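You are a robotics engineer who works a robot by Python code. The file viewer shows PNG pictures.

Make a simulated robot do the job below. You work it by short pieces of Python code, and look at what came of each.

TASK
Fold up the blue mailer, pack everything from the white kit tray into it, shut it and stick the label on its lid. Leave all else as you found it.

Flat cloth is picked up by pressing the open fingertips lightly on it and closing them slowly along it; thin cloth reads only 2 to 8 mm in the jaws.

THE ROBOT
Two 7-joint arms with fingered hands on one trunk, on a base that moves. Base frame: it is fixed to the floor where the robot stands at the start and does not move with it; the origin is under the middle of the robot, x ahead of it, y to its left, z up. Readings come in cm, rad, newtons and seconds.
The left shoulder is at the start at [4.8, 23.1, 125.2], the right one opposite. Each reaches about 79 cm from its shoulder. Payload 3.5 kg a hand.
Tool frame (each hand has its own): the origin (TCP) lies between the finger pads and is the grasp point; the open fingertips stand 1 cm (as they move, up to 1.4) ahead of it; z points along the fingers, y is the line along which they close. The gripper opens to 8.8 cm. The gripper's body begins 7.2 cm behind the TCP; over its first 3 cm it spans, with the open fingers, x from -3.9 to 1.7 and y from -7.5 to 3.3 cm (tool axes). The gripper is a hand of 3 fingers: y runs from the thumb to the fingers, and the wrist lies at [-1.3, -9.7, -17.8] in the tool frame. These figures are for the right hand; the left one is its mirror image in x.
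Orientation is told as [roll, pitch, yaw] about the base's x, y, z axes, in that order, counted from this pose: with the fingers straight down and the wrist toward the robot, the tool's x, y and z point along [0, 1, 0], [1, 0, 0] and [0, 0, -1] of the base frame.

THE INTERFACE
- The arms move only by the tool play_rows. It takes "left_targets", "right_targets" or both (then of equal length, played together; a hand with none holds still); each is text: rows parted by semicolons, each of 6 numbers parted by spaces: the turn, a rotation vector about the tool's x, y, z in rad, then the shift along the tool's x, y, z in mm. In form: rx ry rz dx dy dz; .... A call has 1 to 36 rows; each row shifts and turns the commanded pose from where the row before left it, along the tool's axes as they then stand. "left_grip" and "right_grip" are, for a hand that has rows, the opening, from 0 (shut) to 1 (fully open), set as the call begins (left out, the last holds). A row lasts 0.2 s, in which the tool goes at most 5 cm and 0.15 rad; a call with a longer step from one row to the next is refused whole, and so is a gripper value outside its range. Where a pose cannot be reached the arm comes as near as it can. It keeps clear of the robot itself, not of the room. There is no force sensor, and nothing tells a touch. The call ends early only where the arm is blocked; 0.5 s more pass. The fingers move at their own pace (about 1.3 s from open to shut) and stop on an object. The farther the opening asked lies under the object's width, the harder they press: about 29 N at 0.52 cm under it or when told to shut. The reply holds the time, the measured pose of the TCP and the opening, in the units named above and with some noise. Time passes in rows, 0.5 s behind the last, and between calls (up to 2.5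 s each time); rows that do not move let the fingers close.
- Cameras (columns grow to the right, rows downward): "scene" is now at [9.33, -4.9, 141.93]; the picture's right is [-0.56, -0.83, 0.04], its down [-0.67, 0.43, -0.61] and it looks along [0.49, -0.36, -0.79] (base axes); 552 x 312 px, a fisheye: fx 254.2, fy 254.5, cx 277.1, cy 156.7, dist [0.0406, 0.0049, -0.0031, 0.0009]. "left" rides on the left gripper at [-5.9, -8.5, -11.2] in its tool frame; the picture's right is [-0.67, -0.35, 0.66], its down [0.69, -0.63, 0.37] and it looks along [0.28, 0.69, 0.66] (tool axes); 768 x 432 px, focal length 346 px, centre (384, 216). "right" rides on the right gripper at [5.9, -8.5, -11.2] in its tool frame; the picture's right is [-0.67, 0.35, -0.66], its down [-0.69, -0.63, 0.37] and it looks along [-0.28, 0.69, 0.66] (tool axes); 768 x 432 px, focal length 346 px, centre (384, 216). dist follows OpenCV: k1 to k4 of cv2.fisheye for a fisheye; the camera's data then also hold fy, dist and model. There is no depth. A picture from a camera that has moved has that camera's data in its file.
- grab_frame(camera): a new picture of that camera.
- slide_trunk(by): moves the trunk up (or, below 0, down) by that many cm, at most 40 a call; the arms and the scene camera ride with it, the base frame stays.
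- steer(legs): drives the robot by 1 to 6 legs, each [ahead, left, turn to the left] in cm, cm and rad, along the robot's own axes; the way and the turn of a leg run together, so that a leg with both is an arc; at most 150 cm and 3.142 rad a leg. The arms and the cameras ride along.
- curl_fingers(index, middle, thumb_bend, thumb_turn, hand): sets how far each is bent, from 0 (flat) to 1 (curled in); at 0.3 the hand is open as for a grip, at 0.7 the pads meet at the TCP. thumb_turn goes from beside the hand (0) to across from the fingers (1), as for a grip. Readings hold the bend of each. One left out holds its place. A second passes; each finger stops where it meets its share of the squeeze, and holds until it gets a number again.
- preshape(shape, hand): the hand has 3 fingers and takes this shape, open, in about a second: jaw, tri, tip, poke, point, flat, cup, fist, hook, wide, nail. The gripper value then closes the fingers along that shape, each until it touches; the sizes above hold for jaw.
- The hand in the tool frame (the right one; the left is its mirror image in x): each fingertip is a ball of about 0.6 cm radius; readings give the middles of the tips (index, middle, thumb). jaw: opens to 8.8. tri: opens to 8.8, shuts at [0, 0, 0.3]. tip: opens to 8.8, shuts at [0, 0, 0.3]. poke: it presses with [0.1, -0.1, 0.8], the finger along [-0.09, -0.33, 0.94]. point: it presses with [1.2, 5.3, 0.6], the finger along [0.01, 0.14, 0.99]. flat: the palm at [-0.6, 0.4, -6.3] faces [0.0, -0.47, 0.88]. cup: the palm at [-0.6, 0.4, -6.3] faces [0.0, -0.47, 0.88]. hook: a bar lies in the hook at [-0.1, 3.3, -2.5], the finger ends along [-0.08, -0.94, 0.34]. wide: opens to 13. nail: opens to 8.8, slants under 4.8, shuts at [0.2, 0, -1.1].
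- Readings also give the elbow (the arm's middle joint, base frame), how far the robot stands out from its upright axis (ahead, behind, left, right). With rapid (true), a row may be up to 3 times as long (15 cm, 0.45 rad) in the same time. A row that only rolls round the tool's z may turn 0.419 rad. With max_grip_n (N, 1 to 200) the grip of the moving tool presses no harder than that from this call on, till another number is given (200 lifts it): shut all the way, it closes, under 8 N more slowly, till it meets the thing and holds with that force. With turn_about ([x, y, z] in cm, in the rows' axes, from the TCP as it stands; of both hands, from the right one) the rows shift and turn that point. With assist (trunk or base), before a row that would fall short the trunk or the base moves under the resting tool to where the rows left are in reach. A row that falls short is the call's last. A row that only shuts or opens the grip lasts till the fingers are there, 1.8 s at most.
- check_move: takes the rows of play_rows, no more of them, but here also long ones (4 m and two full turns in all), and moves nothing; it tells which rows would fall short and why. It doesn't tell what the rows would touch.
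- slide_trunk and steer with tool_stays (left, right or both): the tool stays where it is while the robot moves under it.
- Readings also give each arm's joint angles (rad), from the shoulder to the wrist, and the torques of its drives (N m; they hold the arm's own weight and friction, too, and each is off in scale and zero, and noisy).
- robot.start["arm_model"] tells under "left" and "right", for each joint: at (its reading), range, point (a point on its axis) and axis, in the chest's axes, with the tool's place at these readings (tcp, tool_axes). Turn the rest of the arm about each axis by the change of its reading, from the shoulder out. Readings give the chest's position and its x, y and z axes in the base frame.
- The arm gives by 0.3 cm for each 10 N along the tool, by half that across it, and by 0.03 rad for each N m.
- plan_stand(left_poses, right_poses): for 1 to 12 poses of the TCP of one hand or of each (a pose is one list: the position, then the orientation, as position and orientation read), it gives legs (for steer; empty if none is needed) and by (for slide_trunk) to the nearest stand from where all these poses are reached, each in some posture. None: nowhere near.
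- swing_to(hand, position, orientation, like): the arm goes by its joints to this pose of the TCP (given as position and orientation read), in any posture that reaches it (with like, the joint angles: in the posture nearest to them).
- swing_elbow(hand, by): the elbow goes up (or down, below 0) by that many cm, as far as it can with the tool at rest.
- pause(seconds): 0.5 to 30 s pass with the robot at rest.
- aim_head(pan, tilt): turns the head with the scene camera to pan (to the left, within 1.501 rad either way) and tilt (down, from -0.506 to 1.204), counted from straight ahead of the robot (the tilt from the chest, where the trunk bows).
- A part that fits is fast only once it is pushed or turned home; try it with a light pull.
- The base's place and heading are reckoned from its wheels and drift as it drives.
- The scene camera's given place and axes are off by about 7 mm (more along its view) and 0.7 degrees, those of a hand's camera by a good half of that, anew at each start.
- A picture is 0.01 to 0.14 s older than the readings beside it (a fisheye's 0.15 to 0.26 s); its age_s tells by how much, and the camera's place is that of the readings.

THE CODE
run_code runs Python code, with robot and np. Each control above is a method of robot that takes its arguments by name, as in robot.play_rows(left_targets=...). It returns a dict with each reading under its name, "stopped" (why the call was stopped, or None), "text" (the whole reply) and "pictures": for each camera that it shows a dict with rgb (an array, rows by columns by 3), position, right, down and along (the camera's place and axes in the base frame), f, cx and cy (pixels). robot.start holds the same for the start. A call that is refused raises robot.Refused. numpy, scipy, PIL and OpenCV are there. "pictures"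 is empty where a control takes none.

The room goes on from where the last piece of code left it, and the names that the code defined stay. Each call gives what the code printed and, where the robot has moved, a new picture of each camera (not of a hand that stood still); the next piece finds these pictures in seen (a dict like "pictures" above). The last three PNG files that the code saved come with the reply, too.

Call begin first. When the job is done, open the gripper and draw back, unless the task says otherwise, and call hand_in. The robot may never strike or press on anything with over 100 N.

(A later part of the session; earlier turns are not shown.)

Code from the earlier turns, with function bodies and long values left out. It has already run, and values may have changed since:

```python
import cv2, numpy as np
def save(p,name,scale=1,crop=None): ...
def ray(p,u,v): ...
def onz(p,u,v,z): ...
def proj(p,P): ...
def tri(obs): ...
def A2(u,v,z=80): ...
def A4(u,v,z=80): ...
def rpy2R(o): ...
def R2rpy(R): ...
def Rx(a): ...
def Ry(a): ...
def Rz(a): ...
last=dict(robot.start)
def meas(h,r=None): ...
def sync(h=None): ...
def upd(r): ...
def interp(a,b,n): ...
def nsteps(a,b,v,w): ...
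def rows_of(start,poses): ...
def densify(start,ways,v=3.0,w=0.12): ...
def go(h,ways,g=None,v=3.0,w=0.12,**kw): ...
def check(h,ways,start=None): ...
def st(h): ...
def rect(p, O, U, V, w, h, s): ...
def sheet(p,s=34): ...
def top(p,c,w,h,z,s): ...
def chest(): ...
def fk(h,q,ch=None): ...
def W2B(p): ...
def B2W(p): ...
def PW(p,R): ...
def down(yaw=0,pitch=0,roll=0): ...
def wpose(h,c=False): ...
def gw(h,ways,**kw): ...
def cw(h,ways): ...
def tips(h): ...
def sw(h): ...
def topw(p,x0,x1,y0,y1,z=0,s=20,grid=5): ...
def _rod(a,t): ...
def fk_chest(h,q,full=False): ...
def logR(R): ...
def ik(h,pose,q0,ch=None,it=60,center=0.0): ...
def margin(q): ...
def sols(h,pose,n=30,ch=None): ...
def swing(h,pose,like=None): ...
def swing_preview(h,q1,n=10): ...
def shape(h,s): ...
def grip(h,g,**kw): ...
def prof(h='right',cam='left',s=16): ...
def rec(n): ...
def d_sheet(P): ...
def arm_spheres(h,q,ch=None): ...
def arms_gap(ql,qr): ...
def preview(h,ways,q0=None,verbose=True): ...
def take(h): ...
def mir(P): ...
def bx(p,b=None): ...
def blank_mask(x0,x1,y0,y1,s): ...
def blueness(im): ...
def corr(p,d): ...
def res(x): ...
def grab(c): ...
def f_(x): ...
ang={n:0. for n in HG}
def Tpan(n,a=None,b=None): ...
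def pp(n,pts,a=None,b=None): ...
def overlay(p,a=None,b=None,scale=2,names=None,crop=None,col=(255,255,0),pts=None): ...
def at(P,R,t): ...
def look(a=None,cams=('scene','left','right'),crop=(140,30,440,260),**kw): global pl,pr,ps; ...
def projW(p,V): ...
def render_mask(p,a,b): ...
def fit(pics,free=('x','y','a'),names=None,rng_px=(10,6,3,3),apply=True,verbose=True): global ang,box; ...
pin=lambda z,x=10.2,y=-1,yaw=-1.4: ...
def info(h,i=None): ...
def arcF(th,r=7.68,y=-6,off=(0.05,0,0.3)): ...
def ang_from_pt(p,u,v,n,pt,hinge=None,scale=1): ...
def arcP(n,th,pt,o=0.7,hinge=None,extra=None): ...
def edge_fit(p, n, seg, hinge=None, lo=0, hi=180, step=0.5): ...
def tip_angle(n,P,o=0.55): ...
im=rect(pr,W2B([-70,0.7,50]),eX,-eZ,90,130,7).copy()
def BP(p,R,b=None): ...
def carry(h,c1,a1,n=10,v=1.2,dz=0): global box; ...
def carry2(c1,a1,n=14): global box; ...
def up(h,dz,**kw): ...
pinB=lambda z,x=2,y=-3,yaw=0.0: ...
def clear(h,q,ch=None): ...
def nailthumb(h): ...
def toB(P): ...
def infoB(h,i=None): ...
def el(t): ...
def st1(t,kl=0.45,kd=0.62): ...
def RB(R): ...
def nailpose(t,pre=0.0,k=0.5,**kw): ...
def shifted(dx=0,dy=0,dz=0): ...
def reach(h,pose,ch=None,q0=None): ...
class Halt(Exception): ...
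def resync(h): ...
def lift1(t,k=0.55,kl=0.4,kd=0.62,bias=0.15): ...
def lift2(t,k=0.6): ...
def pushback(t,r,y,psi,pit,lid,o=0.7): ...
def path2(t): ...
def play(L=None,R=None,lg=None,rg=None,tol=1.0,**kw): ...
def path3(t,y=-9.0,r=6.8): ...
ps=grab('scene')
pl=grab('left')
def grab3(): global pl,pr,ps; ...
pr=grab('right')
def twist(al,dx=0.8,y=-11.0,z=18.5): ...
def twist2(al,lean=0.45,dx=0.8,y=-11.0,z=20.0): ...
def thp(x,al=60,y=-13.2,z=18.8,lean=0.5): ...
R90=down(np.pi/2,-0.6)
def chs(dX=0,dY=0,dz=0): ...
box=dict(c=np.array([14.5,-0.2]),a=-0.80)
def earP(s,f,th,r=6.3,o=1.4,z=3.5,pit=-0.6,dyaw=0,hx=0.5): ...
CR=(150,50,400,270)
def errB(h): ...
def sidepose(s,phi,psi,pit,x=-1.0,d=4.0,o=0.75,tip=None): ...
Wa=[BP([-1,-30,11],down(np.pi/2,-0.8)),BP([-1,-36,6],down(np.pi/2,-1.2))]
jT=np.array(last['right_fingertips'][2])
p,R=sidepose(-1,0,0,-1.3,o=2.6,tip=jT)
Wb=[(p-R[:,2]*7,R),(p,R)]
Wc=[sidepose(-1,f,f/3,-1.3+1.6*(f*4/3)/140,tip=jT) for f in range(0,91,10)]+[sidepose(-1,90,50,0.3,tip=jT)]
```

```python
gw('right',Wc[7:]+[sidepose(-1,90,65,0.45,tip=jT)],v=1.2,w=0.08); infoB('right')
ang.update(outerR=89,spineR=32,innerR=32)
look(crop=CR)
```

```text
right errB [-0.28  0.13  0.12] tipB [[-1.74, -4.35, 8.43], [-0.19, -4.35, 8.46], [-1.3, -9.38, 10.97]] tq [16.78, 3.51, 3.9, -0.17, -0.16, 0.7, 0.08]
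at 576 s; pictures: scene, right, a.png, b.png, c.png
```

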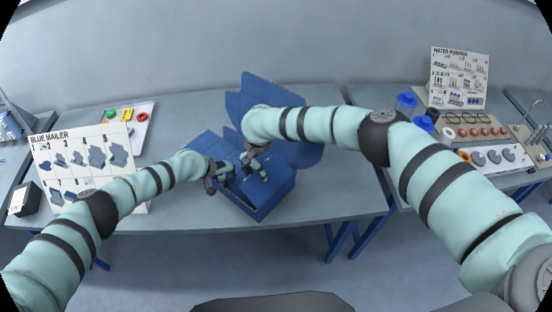

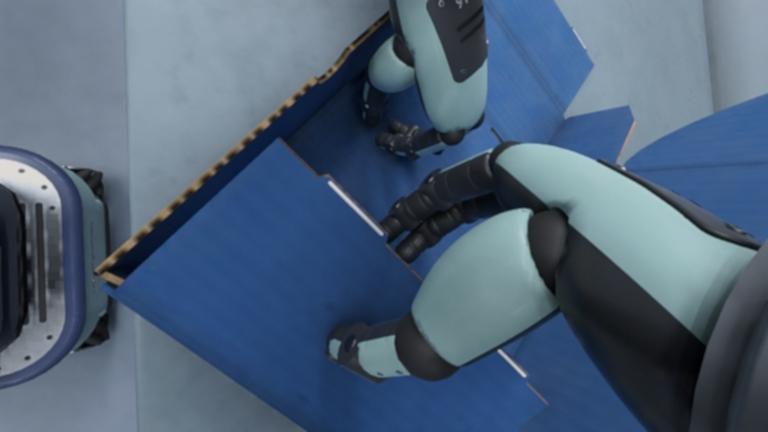

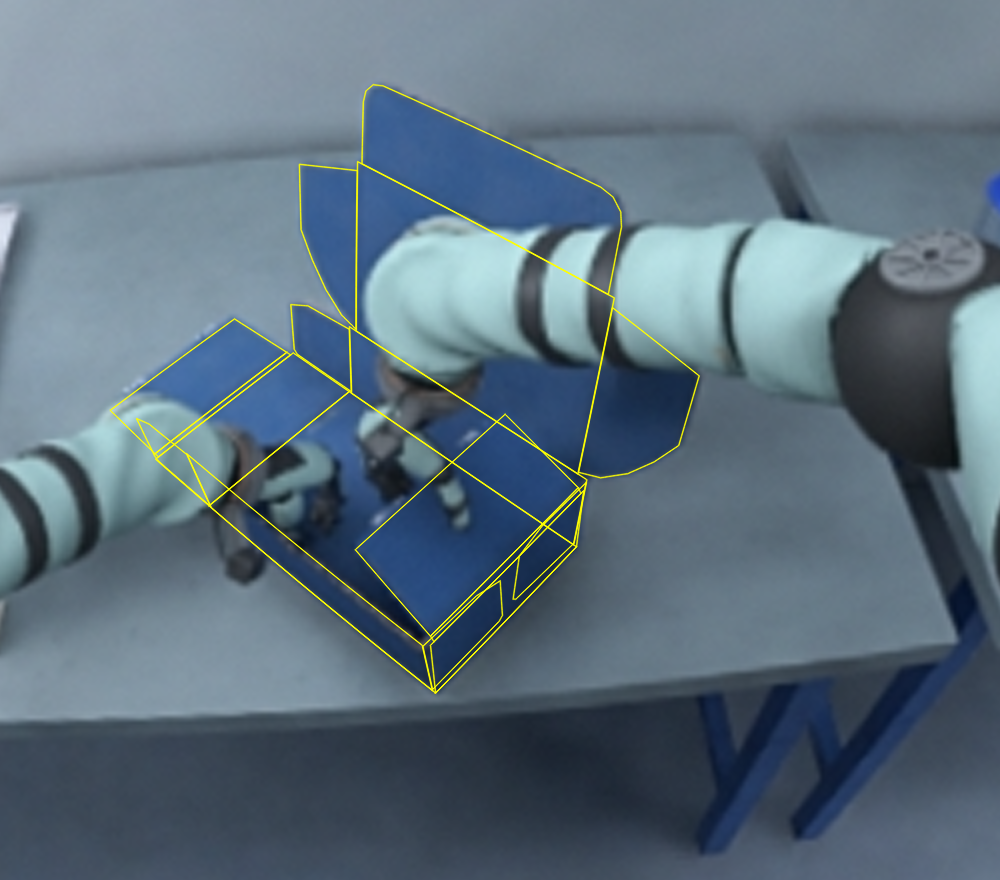

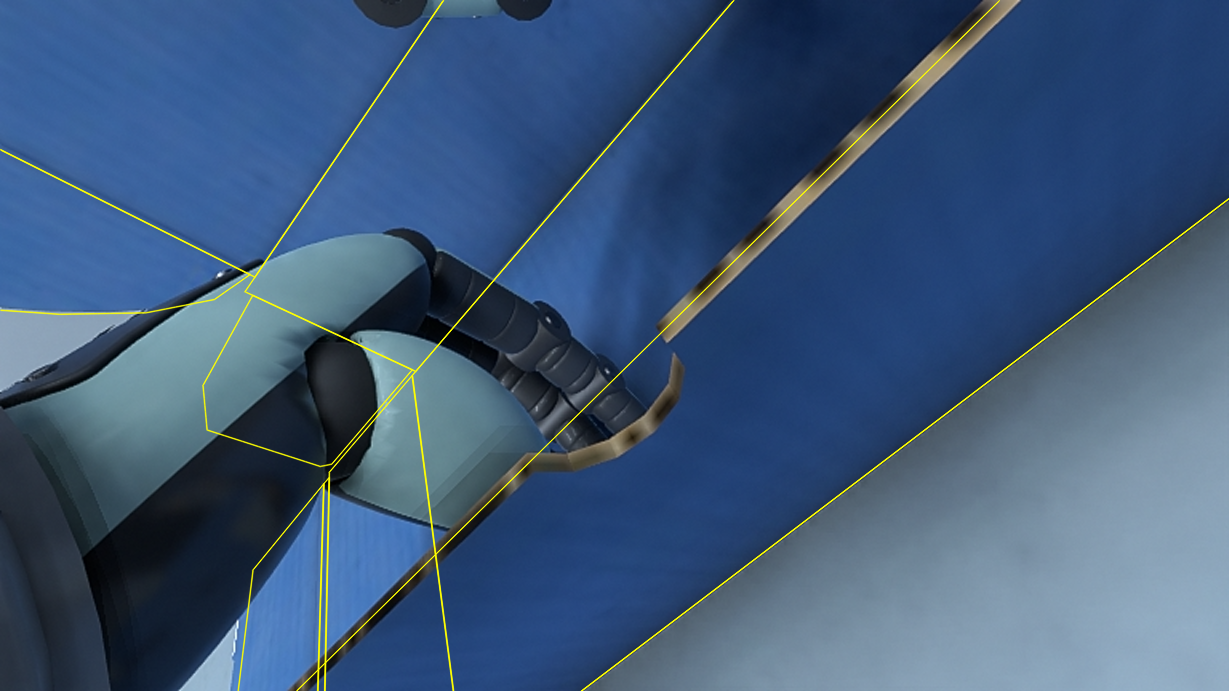

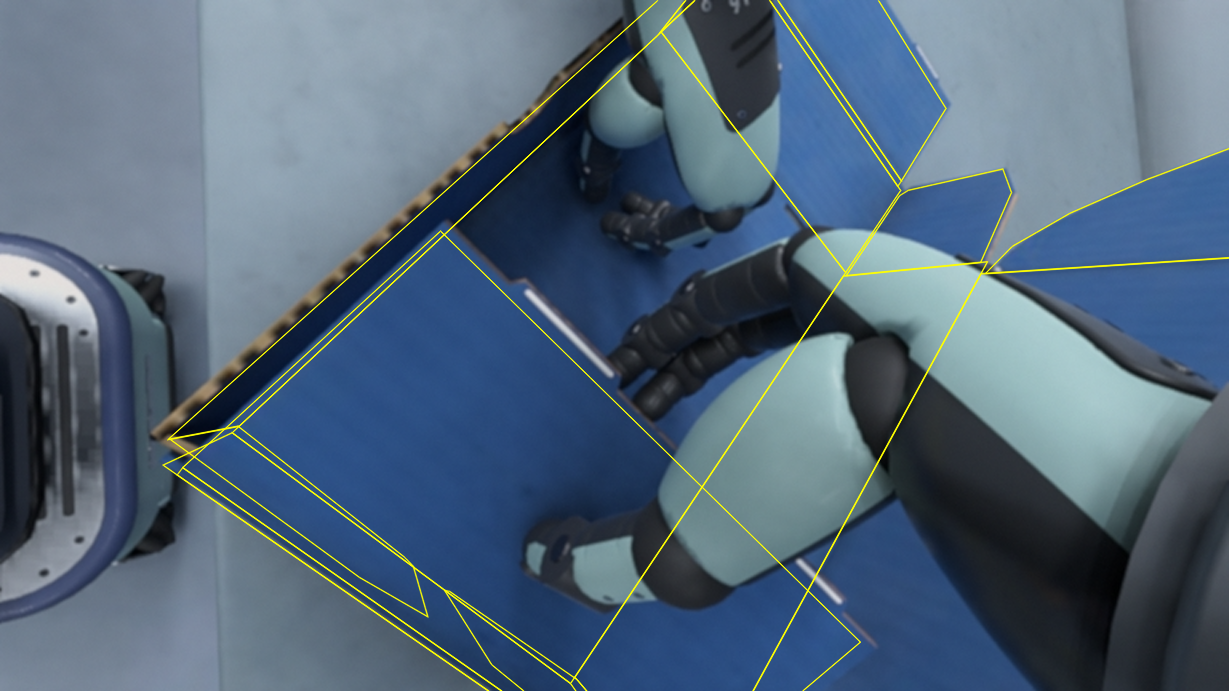

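```python
gw('right',[sidepose(-1,90,40,0.2,tip=jT),sidepose(-1,75,28,-0.15,tip=jT),sidepose(-1,58,20,-0.45,tip=jT),sidepose(-1,50,14,-0.6,o=1.8,tip=jT)],v=2,w=0.1)
p,R=wpose('right',1); gw('right',[(p+np.array([0,0,6])-R[:,2]*2,R)],v=2)
ang.update(outerR=52,spineR=9,innerR=9)
gw('right',[BP([0,-29,17],down(np.pi/2,-0.8))],g=1.0,v=3)
look(crop=CR,cams=())
fit([ps,pr],free=('outerR','innerR'),names=['innerR','outerR'])
look(crop=CR,cams=('scene','right')); print(last['right_fingertips'])
```

```text
fit [15.27  0.51] -0.8011 {'outerR': np.float64(57.6), 'innerR': np.float64(5.1)} n 102 med 0.68
[[0.43, 4.89, 0.25], [-0.87, 5.05, 0.44], [-0.08, -4.97, 0.13]]
at 582 s; pictures: scene, right, a.png, c.png
```

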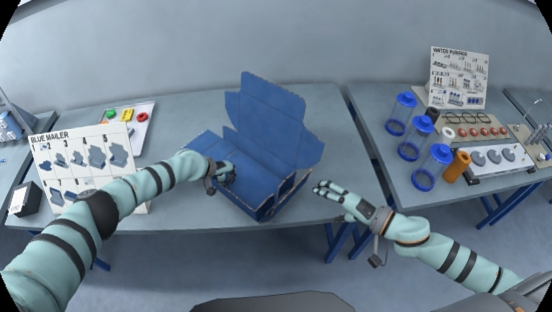

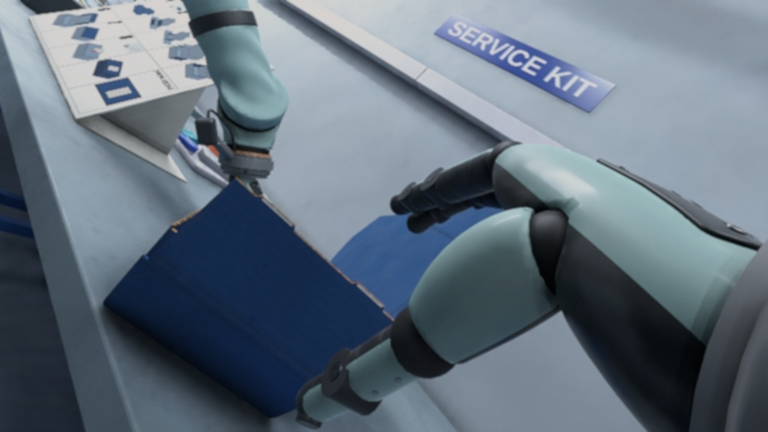

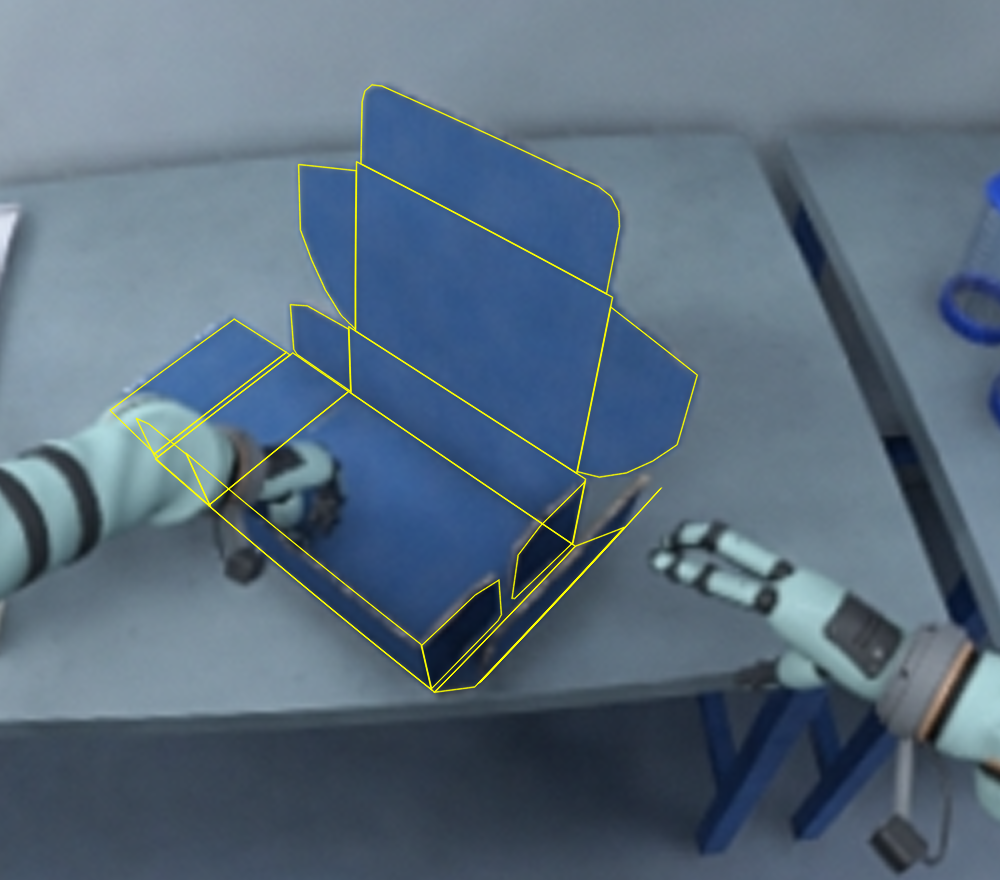

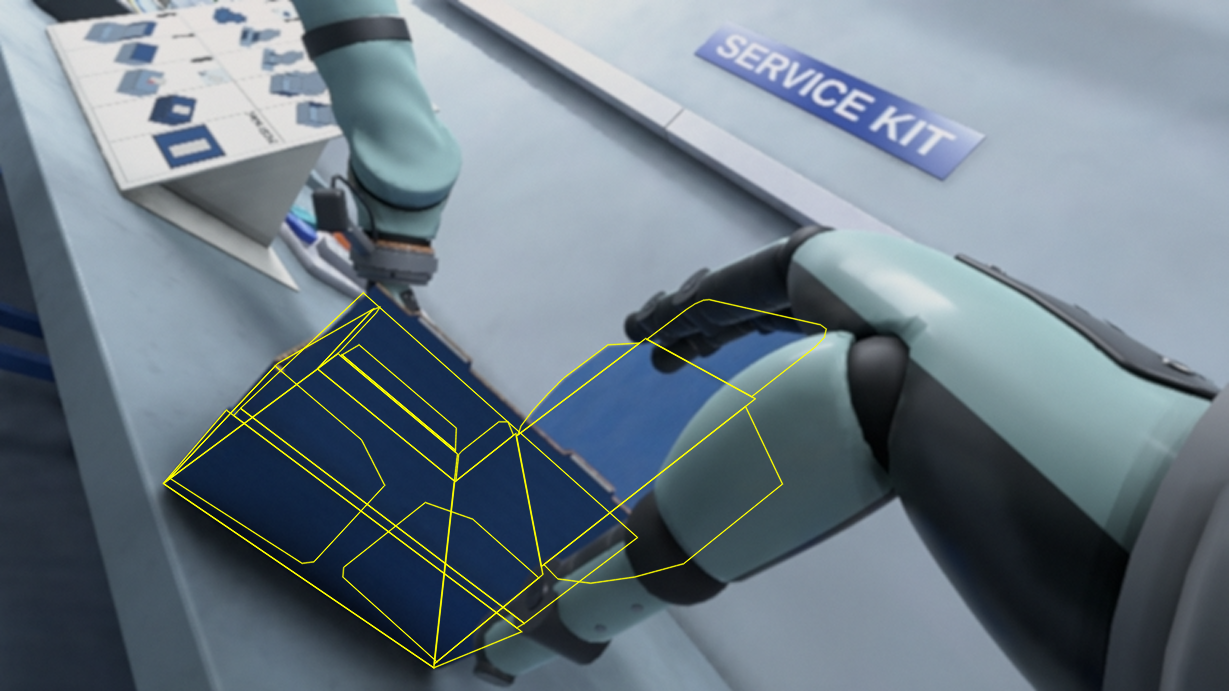

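```python
fT=np.array([-0.2,4.97,0.3])
def ftip(s,phi,psi,d,o=0.72,x=0.0):
    k='L' if s>0 else 'R'; a=dict(ang); a['outer'+k]=phi; a['spine'+k]=psi/2; a['inner'+k]=psi/2
    return pp('inner'+k,[x,s*(21.42+d),-o],a)
def roll1(s,phi,psi,pit=-0.8,d=5.5,o=0.72):
    return at(ftip(s,phi,psi,d,o),RB(down(-s*np.pi/2,pit)),fT*np.array([-s,1,1]))
def roll2(s,psi,d,zt,yt=13.9):
    F=toB(ftip(s,90,psi,d)[None])[0]; T=np.array([0,s*yt,zt]); D=F-T; dist=np.hypot(D[1],D[2]); pit=-np.arctan2(D[2],abs(D[1]))
    R=RB(down(-s*np.pi/2,pit)); return at(bx((F+T)/2),R,[0,0,0.3]),float(np.clip((dist-1.25)/8.7,0,1)),pit
Wd=[roll1(-1,57,22,o=3.0),roll1(-1,57,22)]+[roll1(-1,f,p) for f,p in ((65,28),(75,35),(85,42),(90,50),(90,60),(90,70),(90,80))]+[roll1(-1,90,90,pit=-0.76)]
for P in Wd: print(toB((P[0]+P[1]@np.array([0,-4.97,0.13]))[None])[0].round(1),end=' ')
S2=[(100,5.4,2.7),(110,5.3,2.9),(120,5.2,3.1),(130,5.1,3.3),(140,5,3.5),(150,4.8,3.7),(160,4.6,3.9),(170,4.5,4.0),(178,4.4,4.0)]
for a in S2: P,g,pit=roll2(-1,*a); print(a,toB(P[0][None])[0].round(2),round(g,2),round(pit,2))
preview('right',Wd+[roll2(-1,*a)[0] for a in S2])
gw('right',Wd[:1],v=2.5); gw('right',Wd[1:],v=1.2); infoB('right'); infoB('left')
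ang.update(outerR=89,spineR=45,innerR=45)
look(crop=CR,cams=('scene','right'))
```

```text
[ -0.2 -28.6   5.1] [ -0.2 -26.3   5.5] [ -0.2 -24.    6.3] [ -0.2 -20.9   6.7] [ -0.2 -17.9   6.3] [ -0.2 -16.2   5.6] [ -0.2 -15.5   4.8] [ -0.2 -14.9   4. ] [ -0.2 -14.5   3.1] [ -0.2 -14.5   2.4] (100, 5.4, 2.7) [  0.   -10.76   5.64] 0.84 -0.68
(110, 5.3, 2.9) [ -0.   -10.83   5.29] 0.75 -0.58
(120, 5.2, 3.1) [ -0.   -10.97   4.96] 0.65 -0.48
(130, 5.1, 3.3) [  0.   -11.17   4.68] 0.56 -0.37
(140, 5, 3.5) [  0.   -11.43   4.45] 0.46 -0.25
(150, 4.8, 3.7) [  0.   -11.77   4.31] 0.36 -0.14
(160, 4.6, 3.9) [ -0.   -12.11   4.25] 0.27 -0.03
(170, 4.5, 4.0) [  0.   -12.45   4.16] 0.18 0.09
(178, 4.4, 4.0) [ -0.   -12.74   4.11] 0.12 0.17
right preview {'sheet': 37.7, 'table': 7.5, 'jars': 22.7, 'wall': 60.8} gap 9.7 ikerr 0.02 margin 0.21 q [ 1.53  0.32 -2.36  1.3   0.87 -0.17  1.45]
right errB [-0.05  0.18  0.09] tipB [[-0.74, -7.01, 9.22], [0.66, -6.96, 9.36], [-0.16, -14.35, 2.46]] tq [8.05, 2.47, 1.79, 4.55, 0.06, 0.04, 0.11]
left errB [ 0.04 -0.02  0.53] tipB [[-3.71, 2.97, 0.8], [-3.62, 4.43, 0.9], [-5.45, 3.51, 1.06]] tq [6.08, 1.8, -0.06, -0.75, -0.24, -0.68, -0.06]
at 588 s; pictures: scene, right, a.png, c.png
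```

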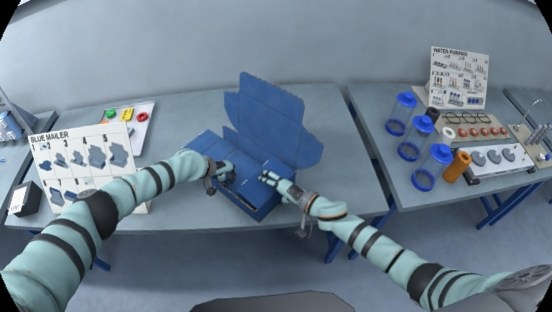

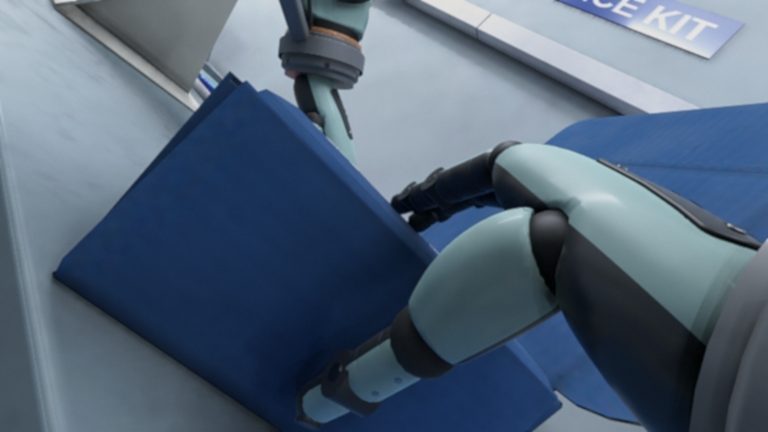

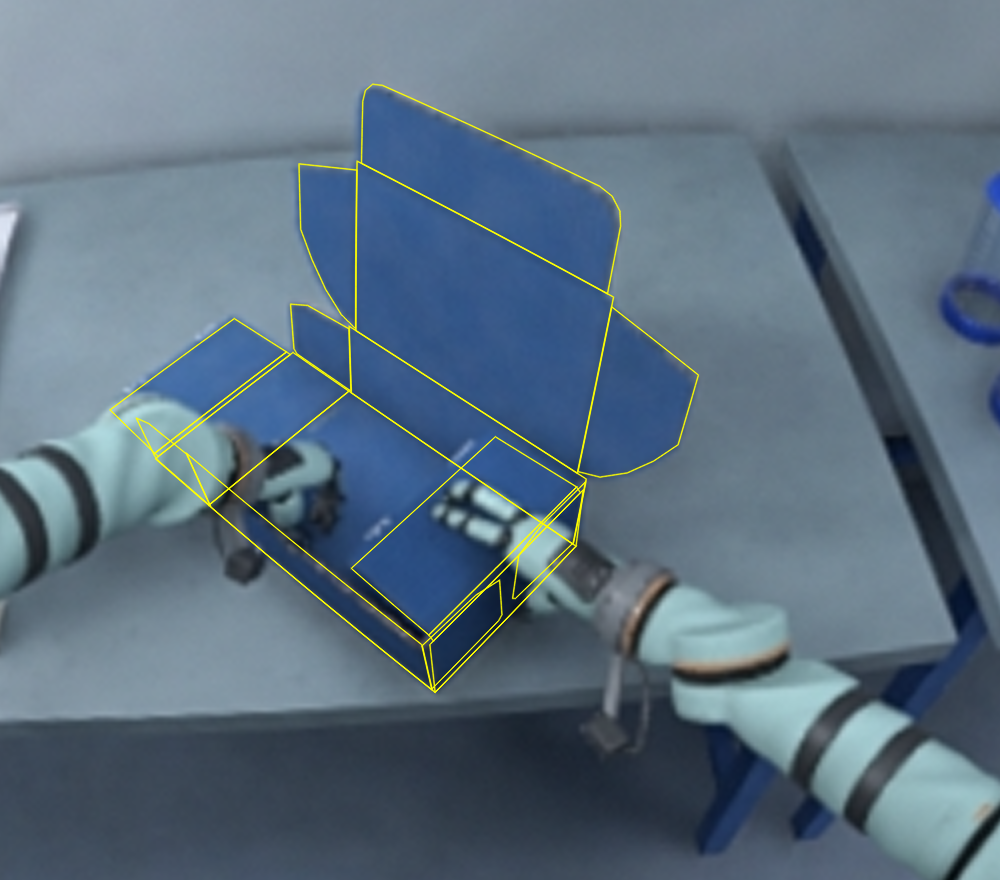

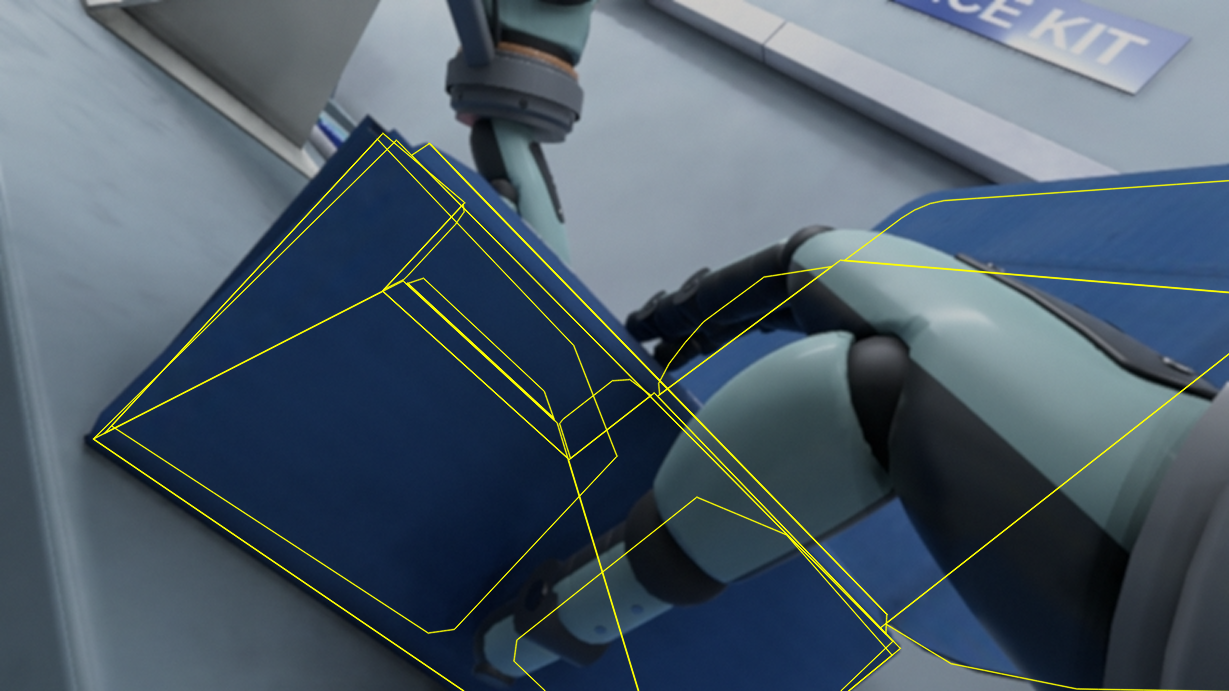

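```python
def step2(h,s,a,n=15):
    P,g,pit=roll2(s,*a); gw(h,[P],v=1.0,w=0.06); grip(h,g,max_grip_n=n); infoB(h); print('   g',round(g,2),'w',last[h+'_gripper_width'],last[h+'_bend'])
for a in S2[:5]: step2('right',-1,a)
ang.update(outerR=89,spineR=70,innerR=70)
look(crop=CR,cams=('scene','left','right'))
```

```text
right errB [-0.13  0.04  0.2 ] tipB [[-0.6, -7.15, 8.37], [0.79, -6.99, 8.49], [-0.13, -13.89, 2.92]] tq [10.18, 2.11, 2.68, 5.13, 0.02, 0.28, 0.12]
   g 0.84 w 7.7 [0.36, 0.33, 0.36, 0.98]
right errB [-0.2   0.1   0.48] tipB [[-0.73, -7.07, 7.73], [0.68, -6.93, 7.94], [-0.22, -13.76, 3.3]] tq [9.82, 3.3, 3.14, 3.6, 0.01, 0.13, 0.08]
   g 0.75 w 7.4 [0.38, 0.35, 0.37, 0.98]
right errB [-0.26 -0.02  0.15] tipB [[-0.73, -7.54, 6.39], [0.59, -7.24, 6.82], [-0.29, -13.93, 3.22]] tq [10.82, 2.33, 4.13, 3.54, -0.18, 0.36, 0.06]
   g 0.65 w 6.52 [0.42, 0.39, 0.41, 0.99]
right errB [-0.23  0.06  0.16] tipB [[-0.74, -8.13, 5.67], [0.6, -7.83, 5.77], [-0.25, -13.87, 3.45]] tq [12.88, 3.63, 4.27, 3.0, -0.13, 0.26, 0.09]
   g 0.56 w 5.21 [0.47, 0.44, 0.46, 1.0]
right errB [-0.16  0.13  0.09] tipB [[-0.68, -8.59, 4.95], [0.82, -8.35, 4.97], [-0.14, -13.88, 3.52]] tq [13.11, 4.21, 4.8, 1.46, -0.25, -0.03, 0.03]
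   g 0.46 w 4.33 [0.5, 0.49, 0.51, 1.0]
at 596 s; pictures: scene, right, a.png, b.png, c.png
```

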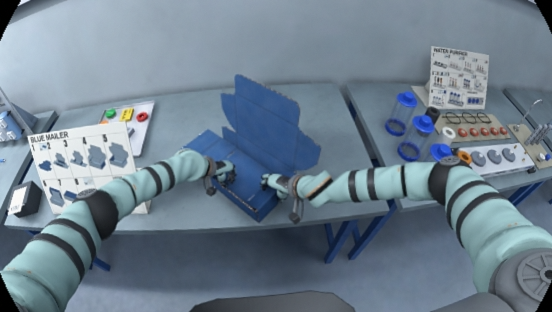

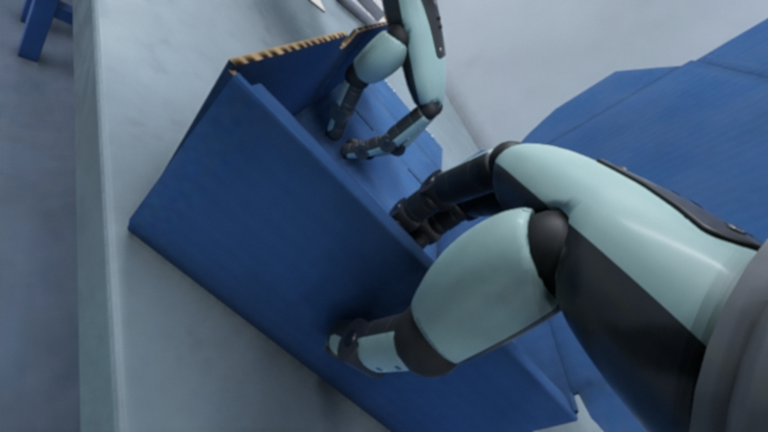

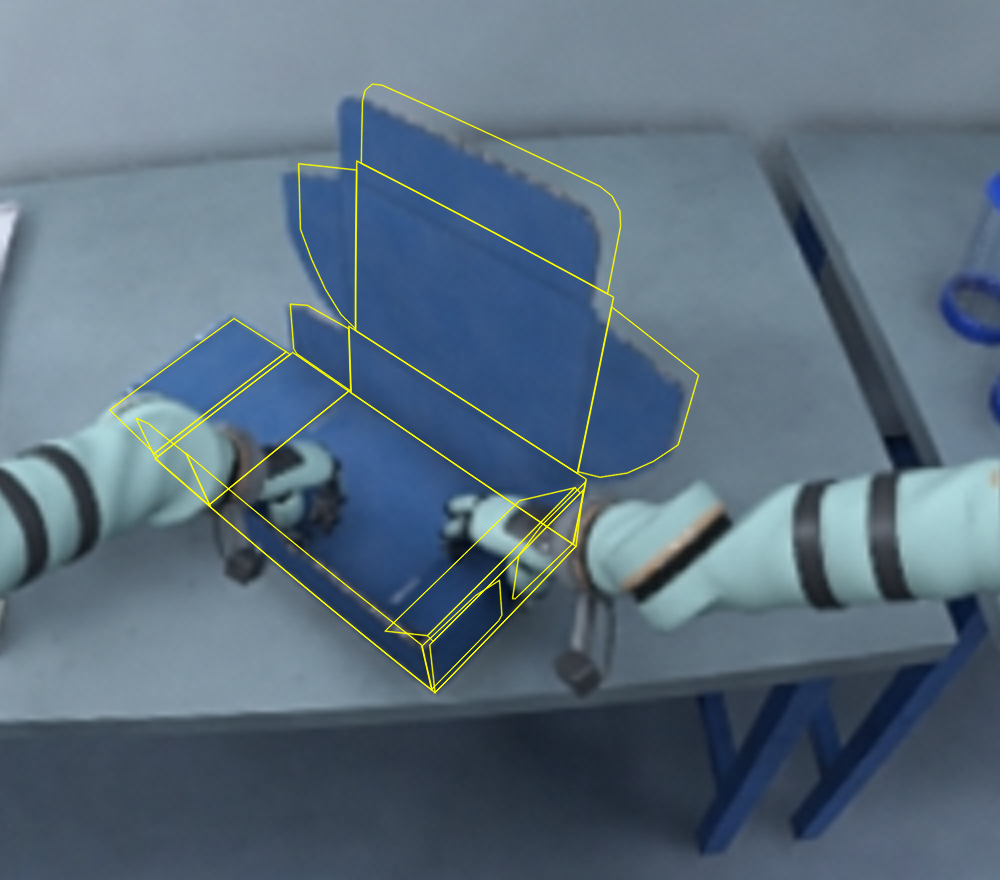

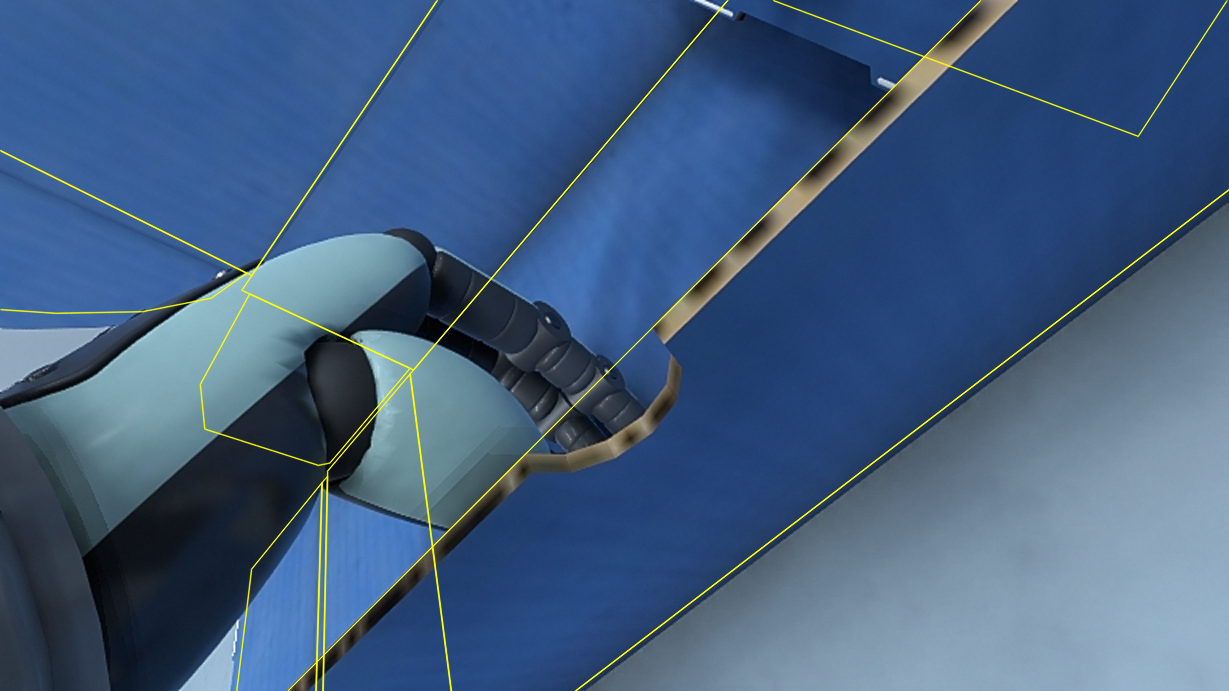

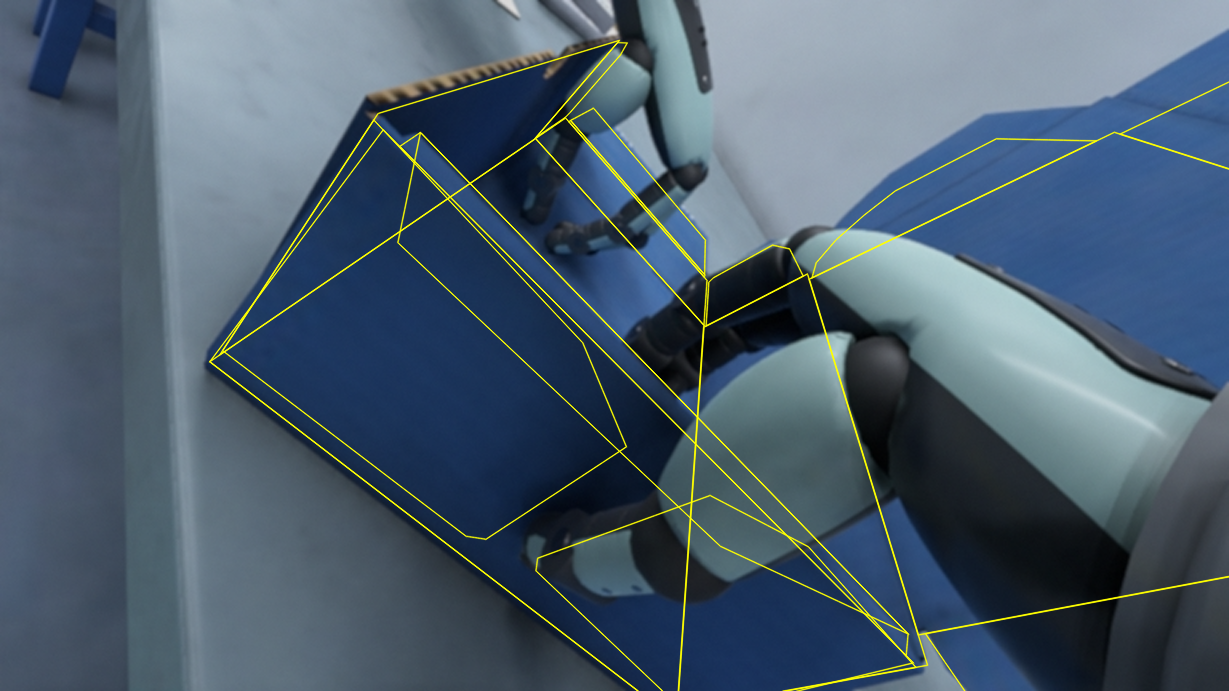

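```python
for a in S2[5:7]: step2('right',-1,a,n=20)
gw('right',[BP([0,-12.4,4.1],down(np.pi/2,0))],v=1); grip('right',0.17,max_grip_n=25); infoB('right'); print(last['right_gripper_width'])
gw('right',[BP([0,-12.75,4.0],down(np.pi/2,0))],v=1); grip('right',0.0,max_grip_n=30); infoB('right'); print(last['right_gripper_width'],last['right_bend'])
ang.update(outerR=90,spineR=90,innerR=90,back=88)
look(crop=CR,cams=('scene','left','right'))
```

```text
right errB [-0.15 -0.17  0.03] tipB [[-0.65, -9.69, 4.34], [0.79, -9.67, 4.34], [-0.19, -13.88, 3.82]] tq [14.72, 4.29, 5.06, 1.28, -0.24, -0.01, 0.09]
   g 0.36 w 3.19 [0.55, 0.54, 0.57, 1.0]
right errB [-0.12 -0.22  0.13] tipB [[-0.54, -10.69, 4.2], [0.76, -10.64, 4.22], [-0.11, -13.65, 4.27]] tq [16.52, 3.81, 5.53, -0.09, -0.32, 0.28, 0.1]
   g 0.27 w 2.27 [0.62, 0.62, 0.62, 1.0]
right errB [-0.07  0.    0.2 ] tipB [[-0.55, -10.81, 3.98], [1.0, -10.72, 4.02], [-0.07, -13.51, 4.12]] tq [13.9, 4.9, 4.14, -0.53, -0.31, -0.21, 0.06]
1.9
right errB [-0.3   0.2   0.21] tipB [[-0.31, -10.89, 4.05], [0.66, -10.74, 3.92], [-0.12, -13.6, 4.07]] tq [12.33, 5.87, 2.1, -0.21, 0.05, -0.29, 0.07]
1.96 [0.6, 0.6, 0.63, 1.0]
at 604 s; pictures: scene, right, a.png, b.png, c.png
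```

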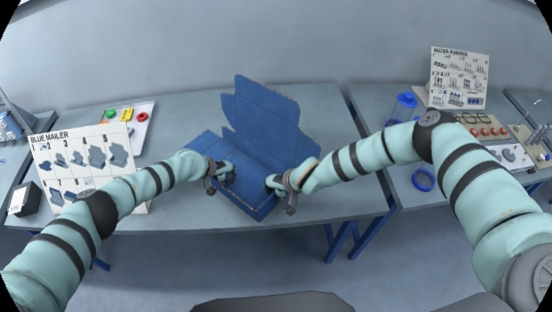

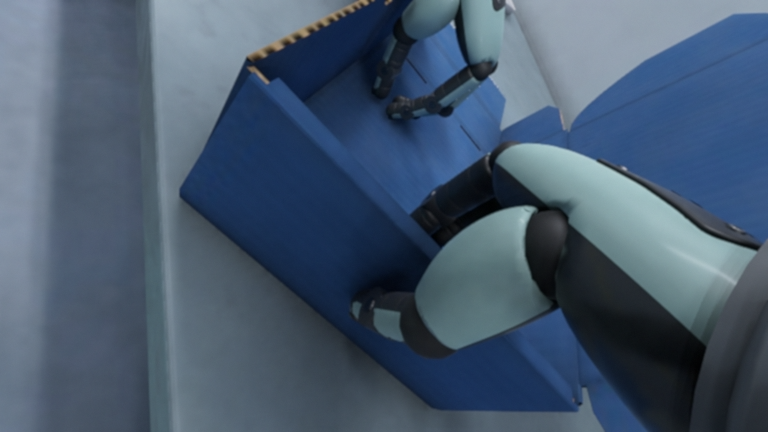

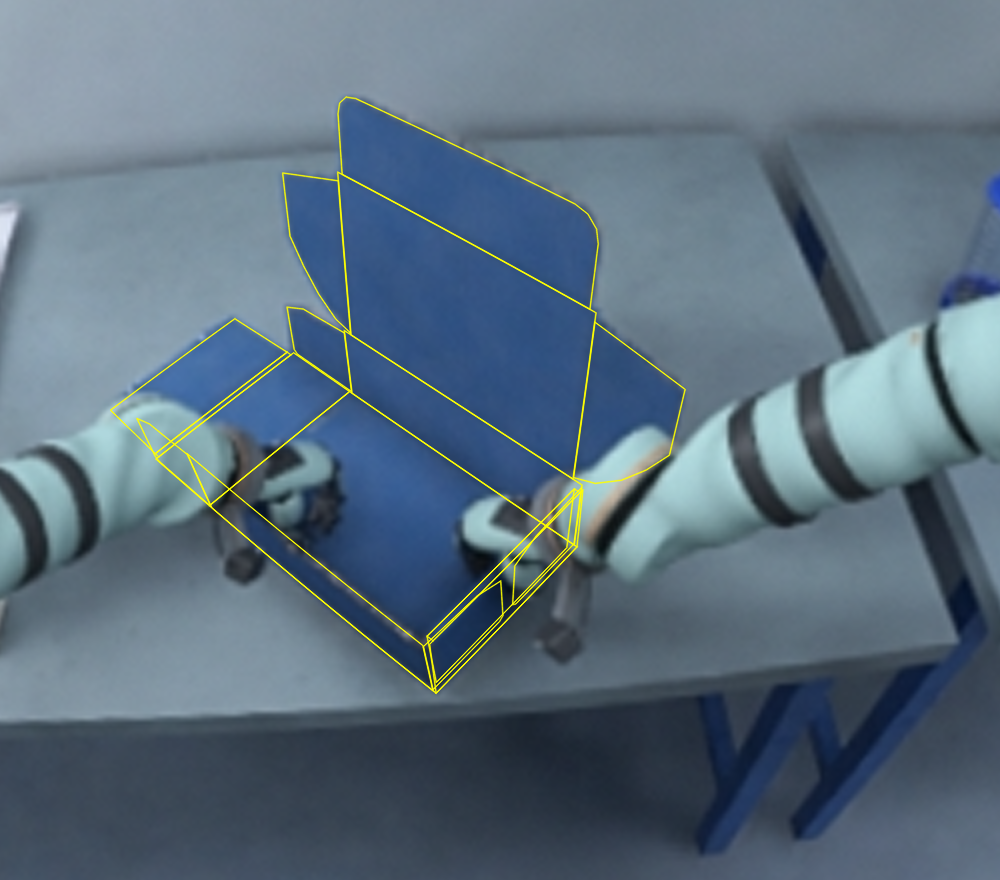

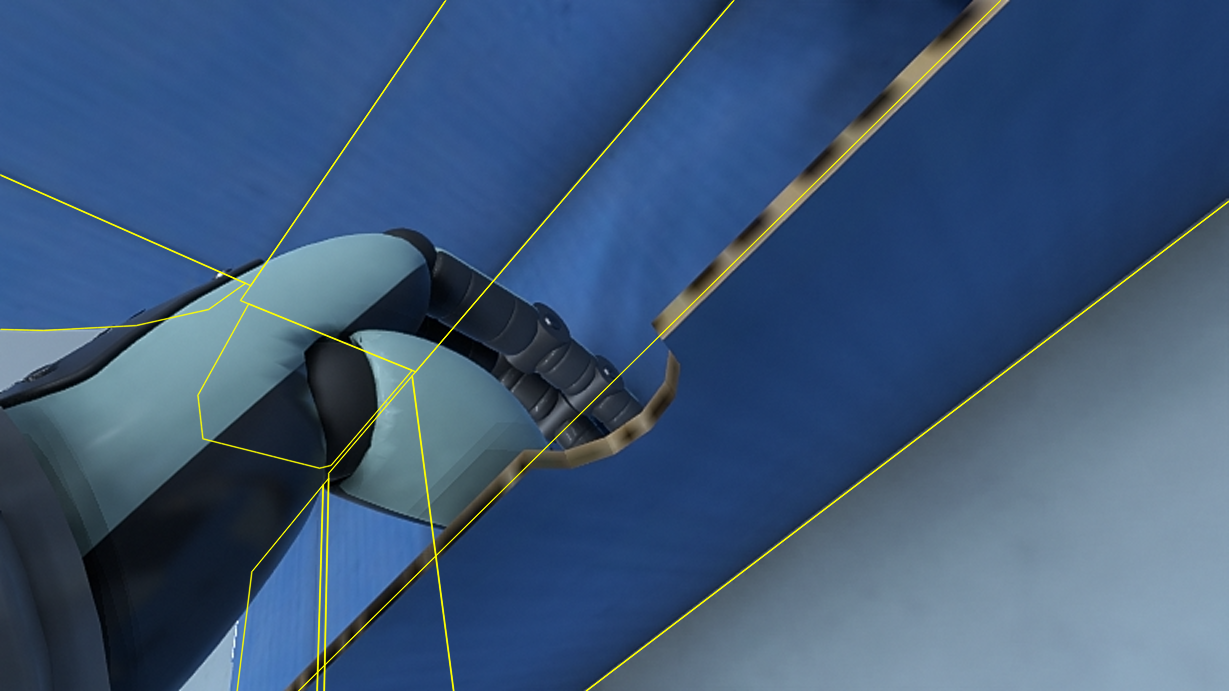

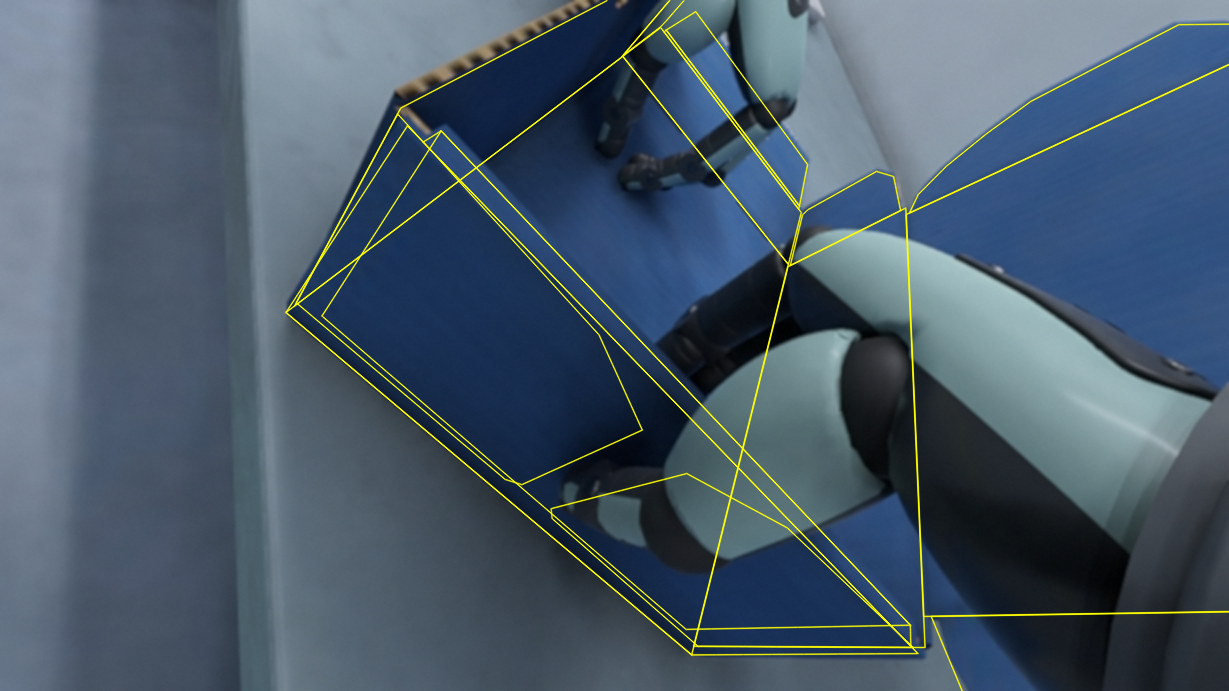

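```python
up('left',1.5,v=1)
Wl=[BP([-2,4,4],down(0,0)),BP([0,2,5],down(-0.7,0))]
preview('left',Wl); gw('left',Wl,v=2,w=0.1)
look(crop=CR,cams=('left',)); save(pl,'d.png',2,(300,0,768,300)) if False else None
im=cv2.resize(pl['rgb'][0:300,250:768],None,fx=2.6,fy=2.6,interpolation=cv2.INTER_CUBIC); save(im,'d.png')
```

```text
left preview {'sheet': 15.4, 'table': 8.8, 'jars': 54.1, 'wall': 51.0} gap 4.8 ikerr 4.42 margin 0.02 q [ 1.13  0.03 -0.93  0.05  2.18 -1.24 -1.32]
Traceback (most recent call last):
  File "code111", line 3, in <module>
    preview('left',Wl); gw('left',Wl,v=2,w=0.1)
                        ~~^^^^^^^^^^^^^^^^^^^^^
  File "code15", line 12, in gw
    return go(h,[PW(*a) for a in ways],**kw)
  File "code6", line 60, in go
    return play(L=P,lg=g,**kw) if h=='left' else play(R=P,rg=g,**kw)
           ~~~~^^^^^^^^^^^^^^^
  File "code76", line 23, in play
    raise Halt(str(r['stopped'])+str(odd))
Halt: None['left hand out of reach, approached as far as the arm can: row 7 (row 7: the arm is stretched; short by 0.4 cm and 0.087 rad)']
at 608 s; pictures: scene, left
```

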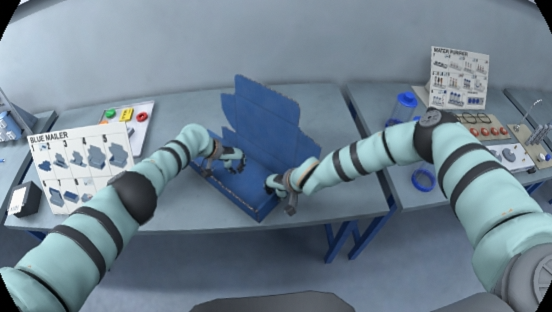

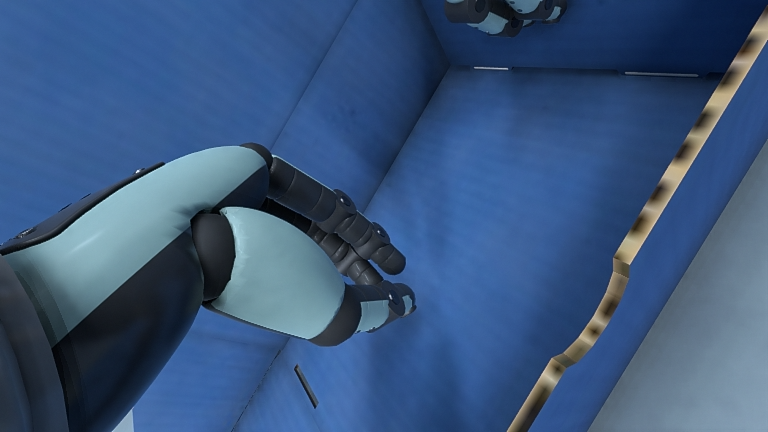

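```python
resync('left')
pl=grab('left')
save(overlay(pl,scale=4,crop=(420,0,768,130),names=['base','innerR']),'d.png')
save(cv2.resize(pl['rgb'][0:130,420:768],None,fx=4,fy=4,interpolation=cv2.INTER_CUBIC),'e.png')
def pixB(p,u,v,z): return toB(B2W(onz(p,u,v,W2B([0,0,z])[2]))[None])[0]
```

```text
at 610 s; pictures: scene, d.png, e.png
```

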